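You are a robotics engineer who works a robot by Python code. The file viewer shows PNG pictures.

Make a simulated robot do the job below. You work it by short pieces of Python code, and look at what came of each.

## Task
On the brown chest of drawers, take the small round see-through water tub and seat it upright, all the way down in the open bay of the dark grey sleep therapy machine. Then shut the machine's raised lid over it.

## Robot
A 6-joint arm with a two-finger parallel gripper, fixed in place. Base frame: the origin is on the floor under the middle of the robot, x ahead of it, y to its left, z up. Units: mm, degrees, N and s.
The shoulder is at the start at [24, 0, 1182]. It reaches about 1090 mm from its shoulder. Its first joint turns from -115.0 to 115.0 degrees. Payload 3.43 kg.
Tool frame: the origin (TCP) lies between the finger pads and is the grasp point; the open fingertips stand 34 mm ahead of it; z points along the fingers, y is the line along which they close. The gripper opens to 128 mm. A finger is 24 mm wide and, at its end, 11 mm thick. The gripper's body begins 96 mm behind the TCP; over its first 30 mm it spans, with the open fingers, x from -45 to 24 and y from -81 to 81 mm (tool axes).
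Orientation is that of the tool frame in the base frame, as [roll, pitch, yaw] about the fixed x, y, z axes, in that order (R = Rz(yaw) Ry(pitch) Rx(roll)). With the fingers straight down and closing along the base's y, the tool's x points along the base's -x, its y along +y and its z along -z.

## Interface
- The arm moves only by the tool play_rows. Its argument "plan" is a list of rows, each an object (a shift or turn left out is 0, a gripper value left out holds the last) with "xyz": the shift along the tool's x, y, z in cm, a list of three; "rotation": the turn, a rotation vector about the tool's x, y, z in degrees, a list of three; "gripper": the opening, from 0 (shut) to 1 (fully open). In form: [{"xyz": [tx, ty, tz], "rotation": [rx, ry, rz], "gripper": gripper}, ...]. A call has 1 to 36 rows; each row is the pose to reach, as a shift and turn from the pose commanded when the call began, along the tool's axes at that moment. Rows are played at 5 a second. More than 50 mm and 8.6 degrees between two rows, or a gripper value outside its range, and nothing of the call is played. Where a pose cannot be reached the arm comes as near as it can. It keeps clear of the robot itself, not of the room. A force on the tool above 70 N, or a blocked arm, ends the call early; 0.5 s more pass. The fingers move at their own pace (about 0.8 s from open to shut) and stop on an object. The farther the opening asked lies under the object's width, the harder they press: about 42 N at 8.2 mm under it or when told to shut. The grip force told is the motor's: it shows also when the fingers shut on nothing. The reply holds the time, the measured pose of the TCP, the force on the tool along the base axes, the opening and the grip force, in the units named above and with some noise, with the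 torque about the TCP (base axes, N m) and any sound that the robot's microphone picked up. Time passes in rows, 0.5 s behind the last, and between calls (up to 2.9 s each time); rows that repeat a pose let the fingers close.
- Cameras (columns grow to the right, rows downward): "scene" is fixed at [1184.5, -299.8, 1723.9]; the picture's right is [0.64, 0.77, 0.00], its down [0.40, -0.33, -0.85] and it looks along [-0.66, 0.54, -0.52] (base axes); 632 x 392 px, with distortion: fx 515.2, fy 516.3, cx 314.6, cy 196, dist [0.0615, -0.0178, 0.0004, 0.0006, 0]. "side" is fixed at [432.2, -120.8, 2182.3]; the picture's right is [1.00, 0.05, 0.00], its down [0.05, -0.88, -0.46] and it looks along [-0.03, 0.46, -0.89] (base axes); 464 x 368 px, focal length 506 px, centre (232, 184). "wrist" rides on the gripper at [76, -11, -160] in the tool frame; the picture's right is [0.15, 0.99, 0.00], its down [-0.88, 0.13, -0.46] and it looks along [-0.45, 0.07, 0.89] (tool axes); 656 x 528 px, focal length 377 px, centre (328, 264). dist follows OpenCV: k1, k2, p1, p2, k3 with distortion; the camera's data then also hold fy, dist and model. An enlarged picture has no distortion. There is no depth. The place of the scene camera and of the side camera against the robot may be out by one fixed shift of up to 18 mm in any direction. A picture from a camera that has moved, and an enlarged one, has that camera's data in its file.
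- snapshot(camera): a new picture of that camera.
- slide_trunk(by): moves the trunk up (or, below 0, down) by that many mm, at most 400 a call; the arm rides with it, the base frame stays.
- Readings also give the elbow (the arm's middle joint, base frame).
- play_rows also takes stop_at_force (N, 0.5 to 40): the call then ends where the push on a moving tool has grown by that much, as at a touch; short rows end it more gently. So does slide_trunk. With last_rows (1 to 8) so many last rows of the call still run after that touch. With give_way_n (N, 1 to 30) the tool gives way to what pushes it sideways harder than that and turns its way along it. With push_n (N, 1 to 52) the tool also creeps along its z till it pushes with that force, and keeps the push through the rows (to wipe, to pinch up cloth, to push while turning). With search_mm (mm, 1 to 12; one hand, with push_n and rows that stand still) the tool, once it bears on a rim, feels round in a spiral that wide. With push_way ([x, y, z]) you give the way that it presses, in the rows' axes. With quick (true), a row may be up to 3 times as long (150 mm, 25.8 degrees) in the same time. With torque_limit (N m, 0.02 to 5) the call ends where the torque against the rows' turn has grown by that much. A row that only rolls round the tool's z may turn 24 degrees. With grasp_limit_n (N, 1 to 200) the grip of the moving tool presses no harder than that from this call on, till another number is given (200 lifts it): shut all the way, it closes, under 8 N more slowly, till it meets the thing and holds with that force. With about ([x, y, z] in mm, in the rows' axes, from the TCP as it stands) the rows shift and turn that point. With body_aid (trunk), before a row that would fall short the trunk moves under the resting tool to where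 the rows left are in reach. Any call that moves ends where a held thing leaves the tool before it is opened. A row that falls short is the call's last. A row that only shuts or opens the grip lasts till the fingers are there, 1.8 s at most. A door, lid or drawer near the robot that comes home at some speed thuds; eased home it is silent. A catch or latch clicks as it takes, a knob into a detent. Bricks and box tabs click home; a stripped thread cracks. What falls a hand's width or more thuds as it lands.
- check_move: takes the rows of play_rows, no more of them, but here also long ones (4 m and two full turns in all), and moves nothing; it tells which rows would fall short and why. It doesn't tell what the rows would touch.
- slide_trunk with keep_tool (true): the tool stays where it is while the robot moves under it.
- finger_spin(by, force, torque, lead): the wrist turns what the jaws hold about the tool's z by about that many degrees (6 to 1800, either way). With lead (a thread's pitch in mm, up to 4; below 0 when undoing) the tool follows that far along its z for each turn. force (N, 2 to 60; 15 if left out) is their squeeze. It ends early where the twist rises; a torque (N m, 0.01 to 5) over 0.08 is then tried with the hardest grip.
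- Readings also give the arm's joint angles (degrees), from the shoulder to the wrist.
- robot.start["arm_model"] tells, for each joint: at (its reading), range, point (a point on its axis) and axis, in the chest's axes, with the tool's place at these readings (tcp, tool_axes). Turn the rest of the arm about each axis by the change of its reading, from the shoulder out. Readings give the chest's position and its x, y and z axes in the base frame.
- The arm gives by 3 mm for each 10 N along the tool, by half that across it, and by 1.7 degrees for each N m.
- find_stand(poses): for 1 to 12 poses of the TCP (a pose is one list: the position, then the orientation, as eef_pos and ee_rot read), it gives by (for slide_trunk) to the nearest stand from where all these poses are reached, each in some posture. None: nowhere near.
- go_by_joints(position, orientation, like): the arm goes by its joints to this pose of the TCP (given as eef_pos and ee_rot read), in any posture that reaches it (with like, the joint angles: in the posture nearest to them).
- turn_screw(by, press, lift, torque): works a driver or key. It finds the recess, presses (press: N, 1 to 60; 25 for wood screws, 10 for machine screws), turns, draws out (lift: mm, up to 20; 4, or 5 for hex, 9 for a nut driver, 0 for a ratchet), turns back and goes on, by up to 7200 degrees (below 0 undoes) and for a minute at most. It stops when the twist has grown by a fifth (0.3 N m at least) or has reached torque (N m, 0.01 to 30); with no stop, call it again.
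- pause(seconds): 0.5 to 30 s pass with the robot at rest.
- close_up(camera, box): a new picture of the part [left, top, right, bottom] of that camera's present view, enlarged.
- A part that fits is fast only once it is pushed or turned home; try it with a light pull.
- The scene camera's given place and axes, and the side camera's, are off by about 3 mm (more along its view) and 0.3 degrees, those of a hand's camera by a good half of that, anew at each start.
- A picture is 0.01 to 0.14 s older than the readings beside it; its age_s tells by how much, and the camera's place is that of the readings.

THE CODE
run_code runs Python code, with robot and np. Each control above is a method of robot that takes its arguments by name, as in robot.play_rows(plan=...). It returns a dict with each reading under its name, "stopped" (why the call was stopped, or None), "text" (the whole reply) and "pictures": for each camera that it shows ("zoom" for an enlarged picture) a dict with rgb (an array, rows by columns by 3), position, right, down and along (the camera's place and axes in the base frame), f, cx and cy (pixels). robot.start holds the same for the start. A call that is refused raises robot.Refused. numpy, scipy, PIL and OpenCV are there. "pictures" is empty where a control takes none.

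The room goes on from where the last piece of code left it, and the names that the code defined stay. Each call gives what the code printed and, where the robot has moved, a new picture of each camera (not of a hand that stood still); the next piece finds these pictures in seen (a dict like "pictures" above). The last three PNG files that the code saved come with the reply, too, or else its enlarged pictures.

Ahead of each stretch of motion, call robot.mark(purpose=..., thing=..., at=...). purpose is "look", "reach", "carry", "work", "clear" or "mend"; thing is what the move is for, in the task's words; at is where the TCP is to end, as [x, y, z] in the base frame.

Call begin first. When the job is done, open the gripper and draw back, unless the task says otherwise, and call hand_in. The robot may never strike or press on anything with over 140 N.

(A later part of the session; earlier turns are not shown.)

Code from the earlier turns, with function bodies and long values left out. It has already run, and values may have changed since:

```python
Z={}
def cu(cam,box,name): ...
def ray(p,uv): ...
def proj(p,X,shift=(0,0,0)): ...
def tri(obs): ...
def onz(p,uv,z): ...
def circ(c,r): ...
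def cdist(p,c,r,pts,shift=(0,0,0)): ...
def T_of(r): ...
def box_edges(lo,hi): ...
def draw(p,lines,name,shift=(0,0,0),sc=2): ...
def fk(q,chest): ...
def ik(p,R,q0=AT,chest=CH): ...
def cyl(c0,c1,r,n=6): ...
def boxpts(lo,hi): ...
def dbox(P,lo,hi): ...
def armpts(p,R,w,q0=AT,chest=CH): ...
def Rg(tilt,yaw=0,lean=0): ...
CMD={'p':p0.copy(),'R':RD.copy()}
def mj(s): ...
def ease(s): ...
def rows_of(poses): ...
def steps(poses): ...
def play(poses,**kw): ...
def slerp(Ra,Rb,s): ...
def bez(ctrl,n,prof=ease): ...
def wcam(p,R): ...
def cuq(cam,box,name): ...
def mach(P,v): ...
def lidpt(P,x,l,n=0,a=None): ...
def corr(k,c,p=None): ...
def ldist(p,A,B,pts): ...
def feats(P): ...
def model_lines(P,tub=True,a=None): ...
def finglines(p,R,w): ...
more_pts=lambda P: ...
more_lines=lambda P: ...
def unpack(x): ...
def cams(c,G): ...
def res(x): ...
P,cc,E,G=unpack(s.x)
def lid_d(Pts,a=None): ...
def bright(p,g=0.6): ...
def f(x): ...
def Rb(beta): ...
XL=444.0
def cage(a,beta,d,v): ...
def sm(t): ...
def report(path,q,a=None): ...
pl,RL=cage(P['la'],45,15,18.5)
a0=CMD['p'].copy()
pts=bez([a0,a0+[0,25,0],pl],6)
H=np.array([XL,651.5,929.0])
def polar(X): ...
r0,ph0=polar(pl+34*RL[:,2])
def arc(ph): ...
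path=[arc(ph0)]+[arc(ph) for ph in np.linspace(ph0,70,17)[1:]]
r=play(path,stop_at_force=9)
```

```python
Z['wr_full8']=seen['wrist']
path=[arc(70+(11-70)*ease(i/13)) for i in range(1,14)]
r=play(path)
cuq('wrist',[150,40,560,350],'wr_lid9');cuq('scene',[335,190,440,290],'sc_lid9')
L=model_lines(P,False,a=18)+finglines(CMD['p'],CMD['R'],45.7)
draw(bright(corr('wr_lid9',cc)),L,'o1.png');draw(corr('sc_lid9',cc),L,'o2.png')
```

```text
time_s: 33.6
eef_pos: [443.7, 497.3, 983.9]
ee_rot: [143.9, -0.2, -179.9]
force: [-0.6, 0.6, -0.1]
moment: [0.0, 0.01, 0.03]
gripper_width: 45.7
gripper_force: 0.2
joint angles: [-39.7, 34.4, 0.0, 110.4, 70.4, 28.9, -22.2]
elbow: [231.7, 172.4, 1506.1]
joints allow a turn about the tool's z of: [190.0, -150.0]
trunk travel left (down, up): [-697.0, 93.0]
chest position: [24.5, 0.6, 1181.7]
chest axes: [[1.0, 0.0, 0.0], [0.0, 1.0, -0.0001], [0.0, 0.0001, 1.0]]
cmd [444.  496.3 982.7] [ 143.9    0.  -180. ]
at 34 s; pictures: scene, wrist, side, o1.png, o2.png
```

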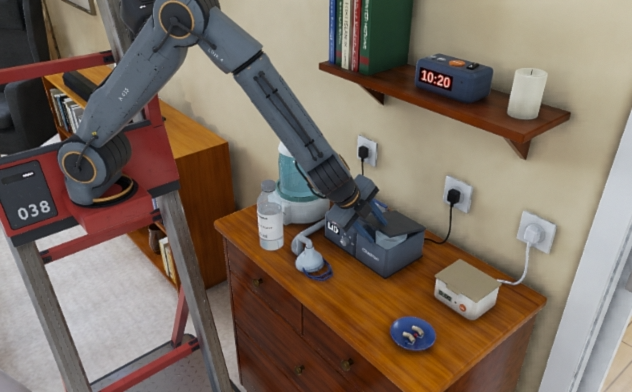

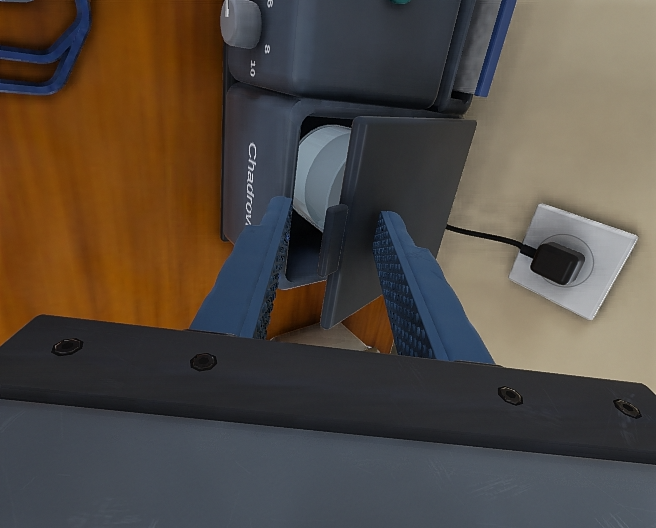

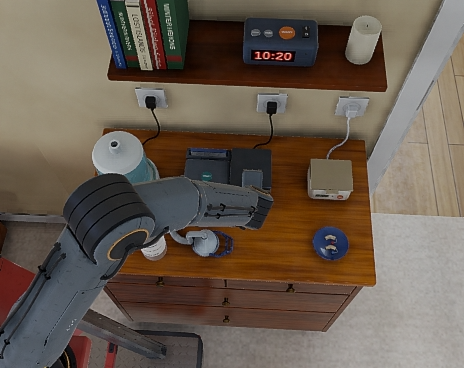

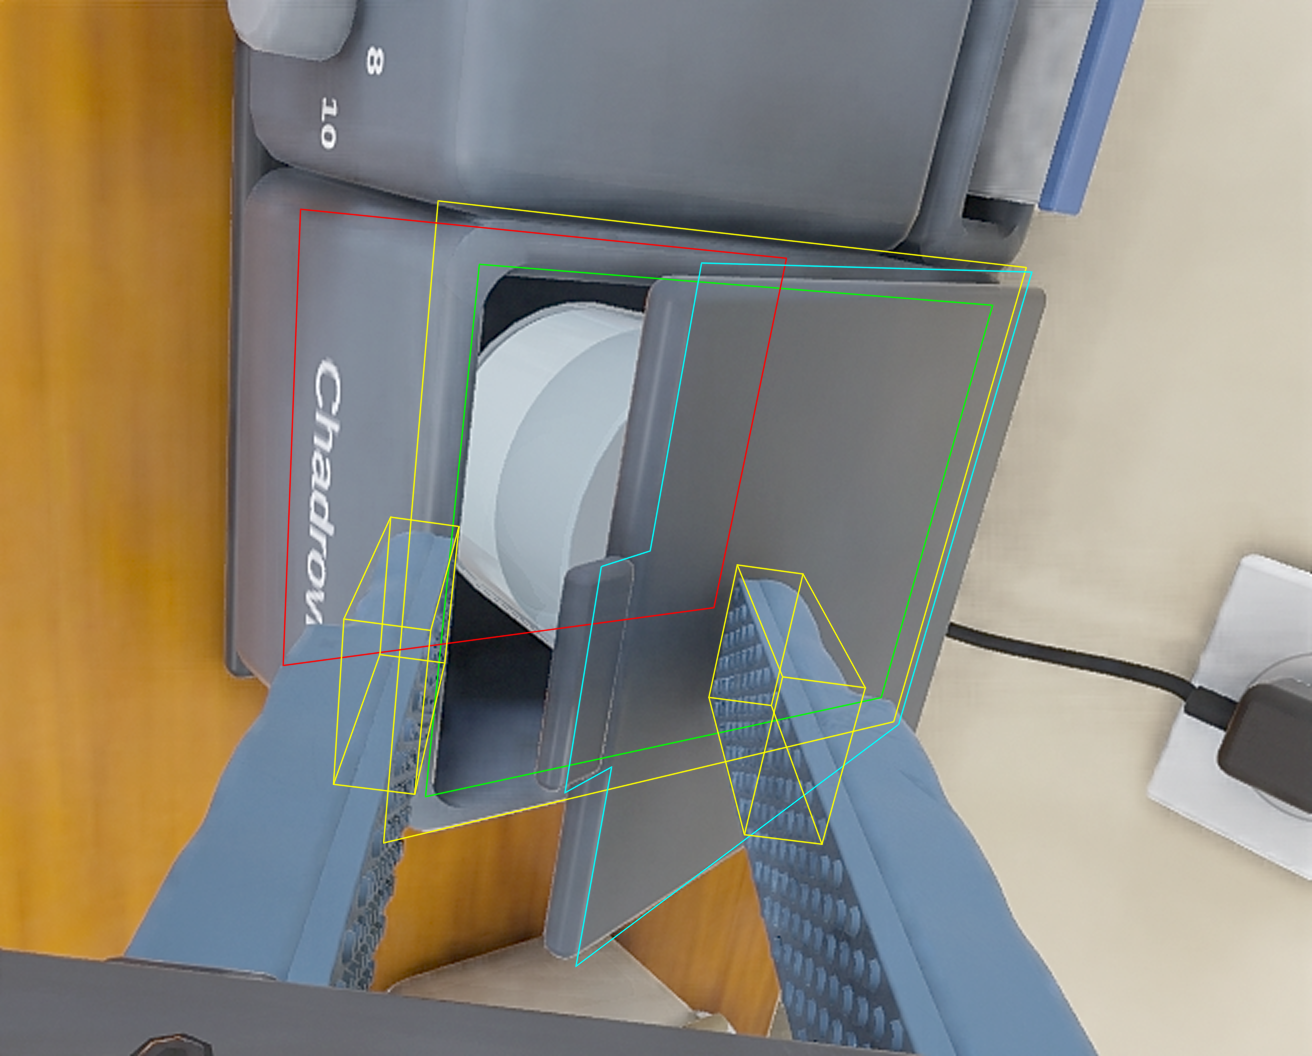

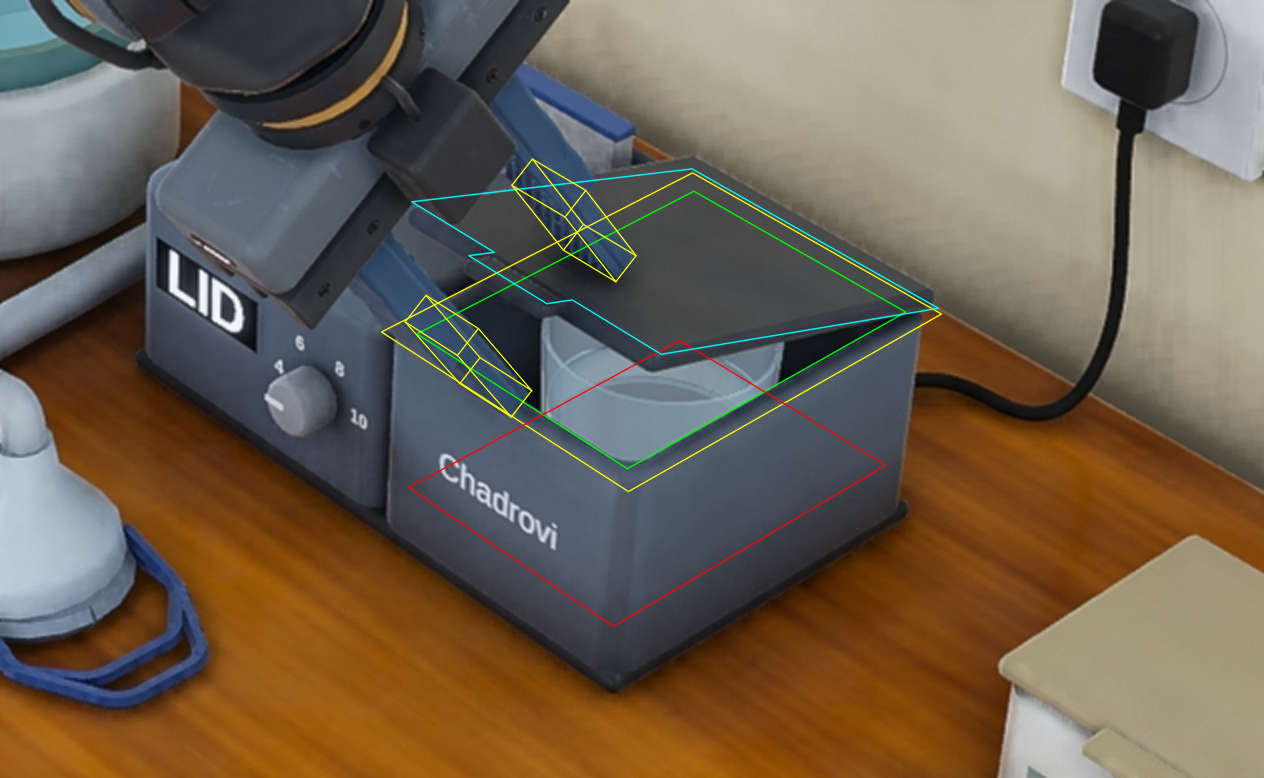

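```python
RE=Rb(55);c0=CMD['p'].copy();Rc=CMD['R']
zs=[978,973.5,969,964.5,960,956.5,954]+list(np.arange(952.5,940,-1.5))
path=[(np.array([444,np.interp(z,[964,c0[2]],[492.0,c0[1]]),z]),slerp(Rc,RE,min(1,(i+1)/4)),None) for i,z in enumerate(zs)]
robot.mark(purpose='work',thing="machine's lid",at=[444,492,950])
r=play(path,stop_at_force=9)
cuq('wrist',[150,40,560,350],'wr_lid10');cuq('scene',[320,195,435,285],'sc_lid10')
draw(bright(corr('wr_lid10',cc)),[],'o1.png');draw(bright(corr('sc_lid10',cc),0.8),[],'o2.png')
```

```text
time_s: 36.7
eef_pos: [445.3, 492.5, 952.6]
ee_rot: [144.7, 0.2, -179.8]
force: [-0.3, -0.3, 0.4]
moment: [0.0, 0.01, 0.03]
gripper_width: 45.7
gripper_force: 0.3
joint angles: [-39.6, 37.3, 0.0, 110.6, 74.7, 27.5, -27.7]
elbow: [246.9, 182.9, 1494.6]
joints allow a turn about the tool's z of: [200.0, -140.0]
trunk travel left (down, up): [-697.0, 93.0]
chest position: [24.5, 0.4, 1181.7]
chest axes: [[1.0, 0.0, 0.0], [0.0, 1.0, 0.0], [0.0, 0.0, 1.0]]
heard: thud
stopped in row 13: the force on the tool changed by as much as was asked; the commanded pose now lies on the row's line, as far along as the tool got
cmd [445.3 492.5 952.6] [ 144.7    0.2 -179.8]
at 37 s; pictures: scene, wrist, side, o1.png, o2.png
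```

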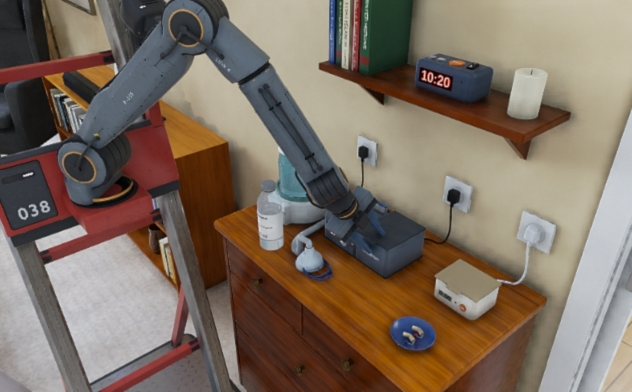

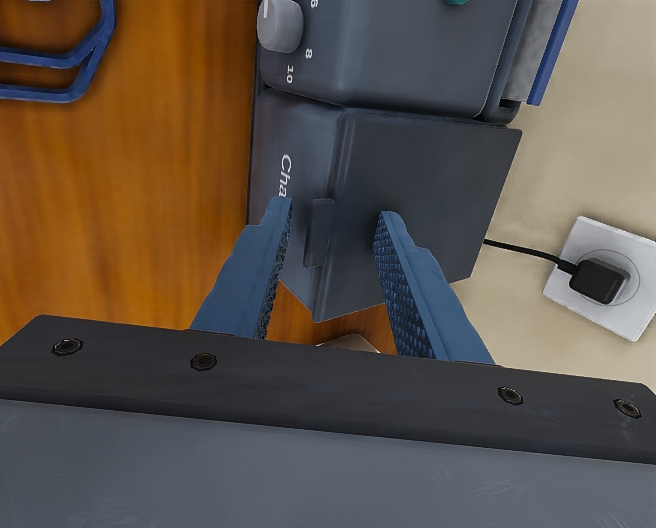

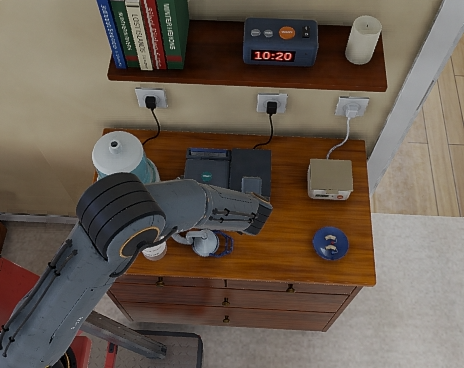

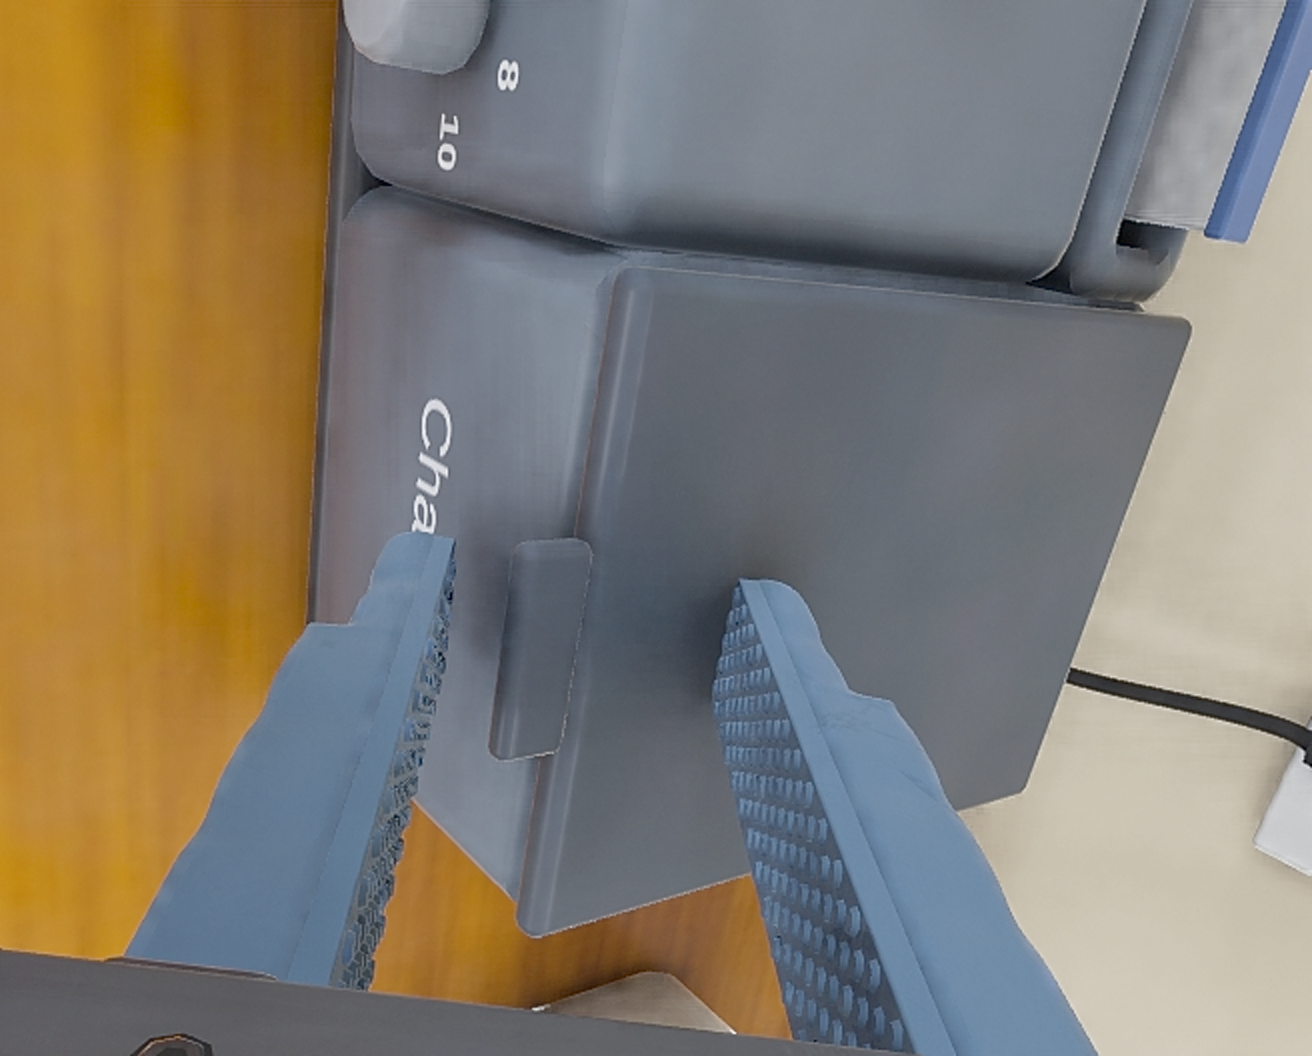

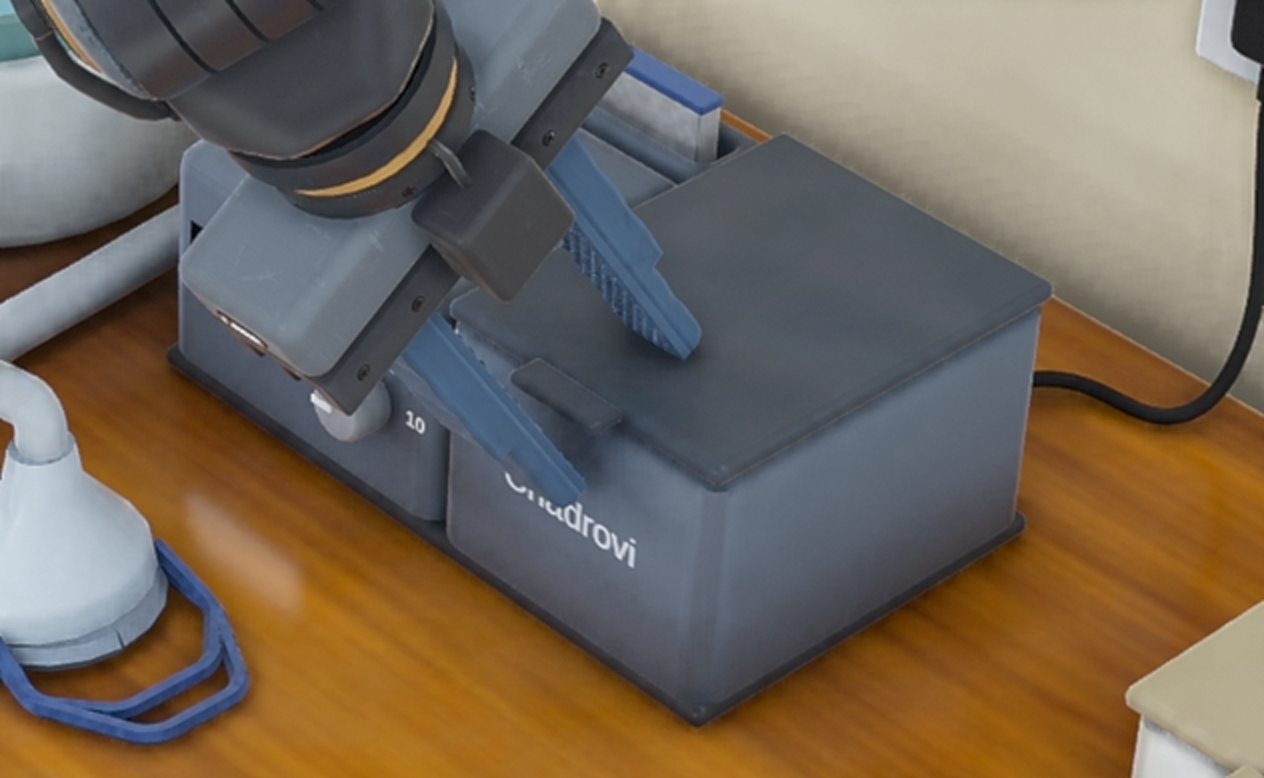

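```python
A,B=corr('wr_lid10',cc),corr('sc_lid10',cc)
for n,u,v in [('FL',(630,268),(452,303)),('FR',(538,935),(720,470)),('BR',(1025,791),(1051,287)),('BL',(1190,322),(783,133))]:
    print(n,tri([(A,np.array(u)/2),(B,np.array(v)/2)]))
cu('scene',[372,220,432,262],'sc_gap')
```

```text
FL (array([387.7, 499.6, 934.7]), [0.9, 0.9])
FR (array([498.5, 501.5, 935.2]), [0.4, 0.4])
BR (array([499.4, 647.5, 935.2]), [0.2, 0.2])
BL (array([388.3, 647. , 935.3]), [1.1, 1.1])
sc_gap (389, 632, 3) {'position': array([1184.5, -299.8, 1723.9]), 'right': array([0.6366, 0.7712, 0.    ]), 'down': array([ 0.4022, -0.3319, -0.8533]), 'along': array([-0.6581,  0.5432, -0.5214]), 'f': 4790.4, 'cx': -494.1, 'cy': -221.5, 'age_s': 0.038}
at 37 s; pictures: sc_gap.png
```

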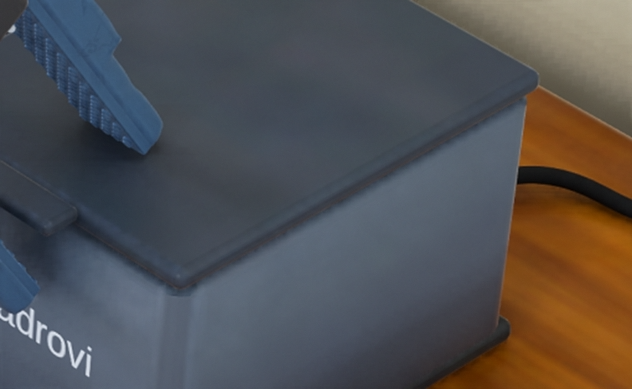

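```python
CMD['p']=np.array([444,492,952.5]);CMD['R']=RE;c0=CMD['p'].copy()
end=c0+[0,-95,165]
path=[(p,RE,46 if s<0.2 else min(128,46+82*(s-0.1)/0.5)) for p,s in bez([c0,c0-90*RE[:,2],end],10)]
robot.mark(purpose='clear',thing="machine's lid",at=end.tolist())
r=play(path)
cu('scene',[240,120,520,360],'sc_end')
```

```text
time_s: 39.1
eef_pos: [443.9, 396.6, 1117.4]
ee_rot: [144.9, 0.2, 179.9]
force: [0.4, 0.7, 0.9]
moment: [0.01, -0.04, 0.01]
gripper_width: 127.7
gripper_force: 0.1
joint angles: [-31.1, 15.5, 0.0, 116.9, 50.7, 39.4, -7.0]
elbow: [153.6, 79.2, 1577.0]
joints allow a turn about the tool's z of: [180.0, -160.0]
trunk travel left (down, up): [-697.0, 93.0]
chest position: [24.5, 0.5, 1181.7]
chest axes: [[1.0, 0.0, 0.0], [0.0, 1.0, 0.0], [0.0, 0.0, 1.0]]
cmd [ 444.   397.  1117.5] [145.   0. 180.]
sc_end (389, 632, 3) {'position': array([1184.5, -299.8, 1723.9]), 'right': array([0.6366, 0.7712, 0.    ]), 'down': array([ 0.4022, -0.3319, -0.8533]), 'along': array([-0.6581,  0.5432, -0.5214]), 'f': 842.3, 'cx': 210.6, 'cy': 123.7, 'age_s': 0.047}
at 39 s; pictures: scene, wrist, side, sc_end.png
```

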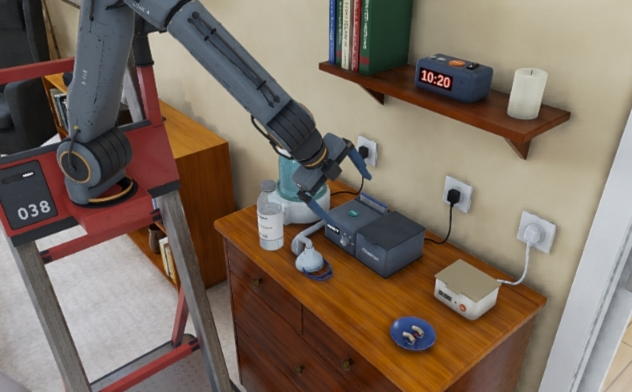

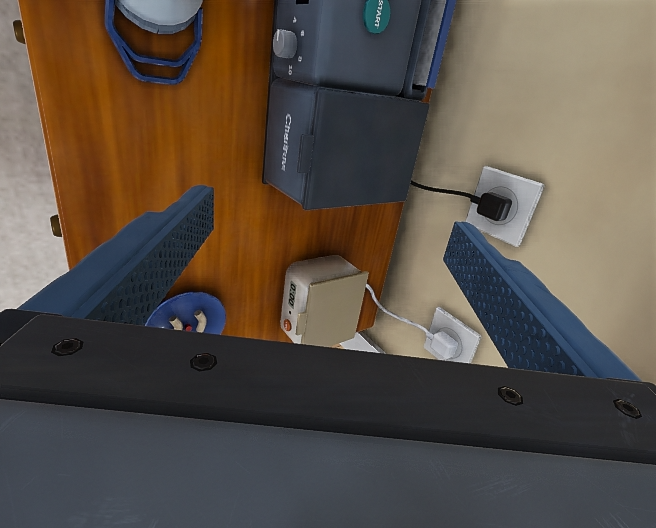

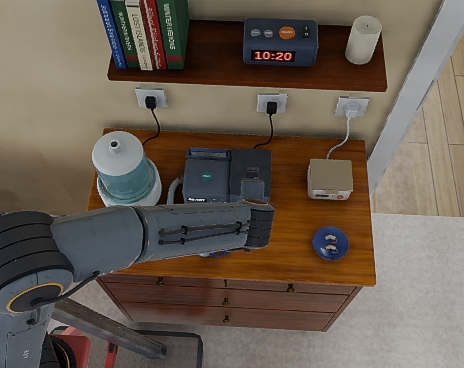

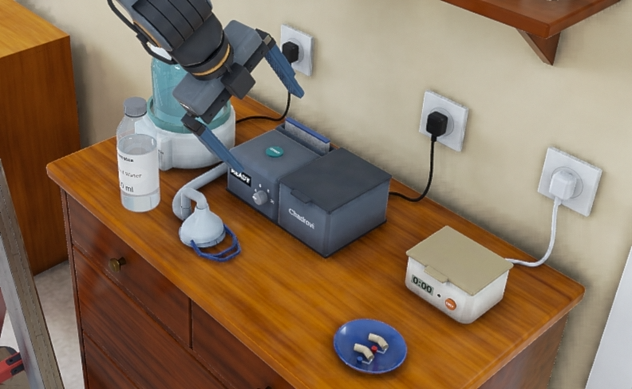

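Request:
hand_in()

```text
Handed in.
```

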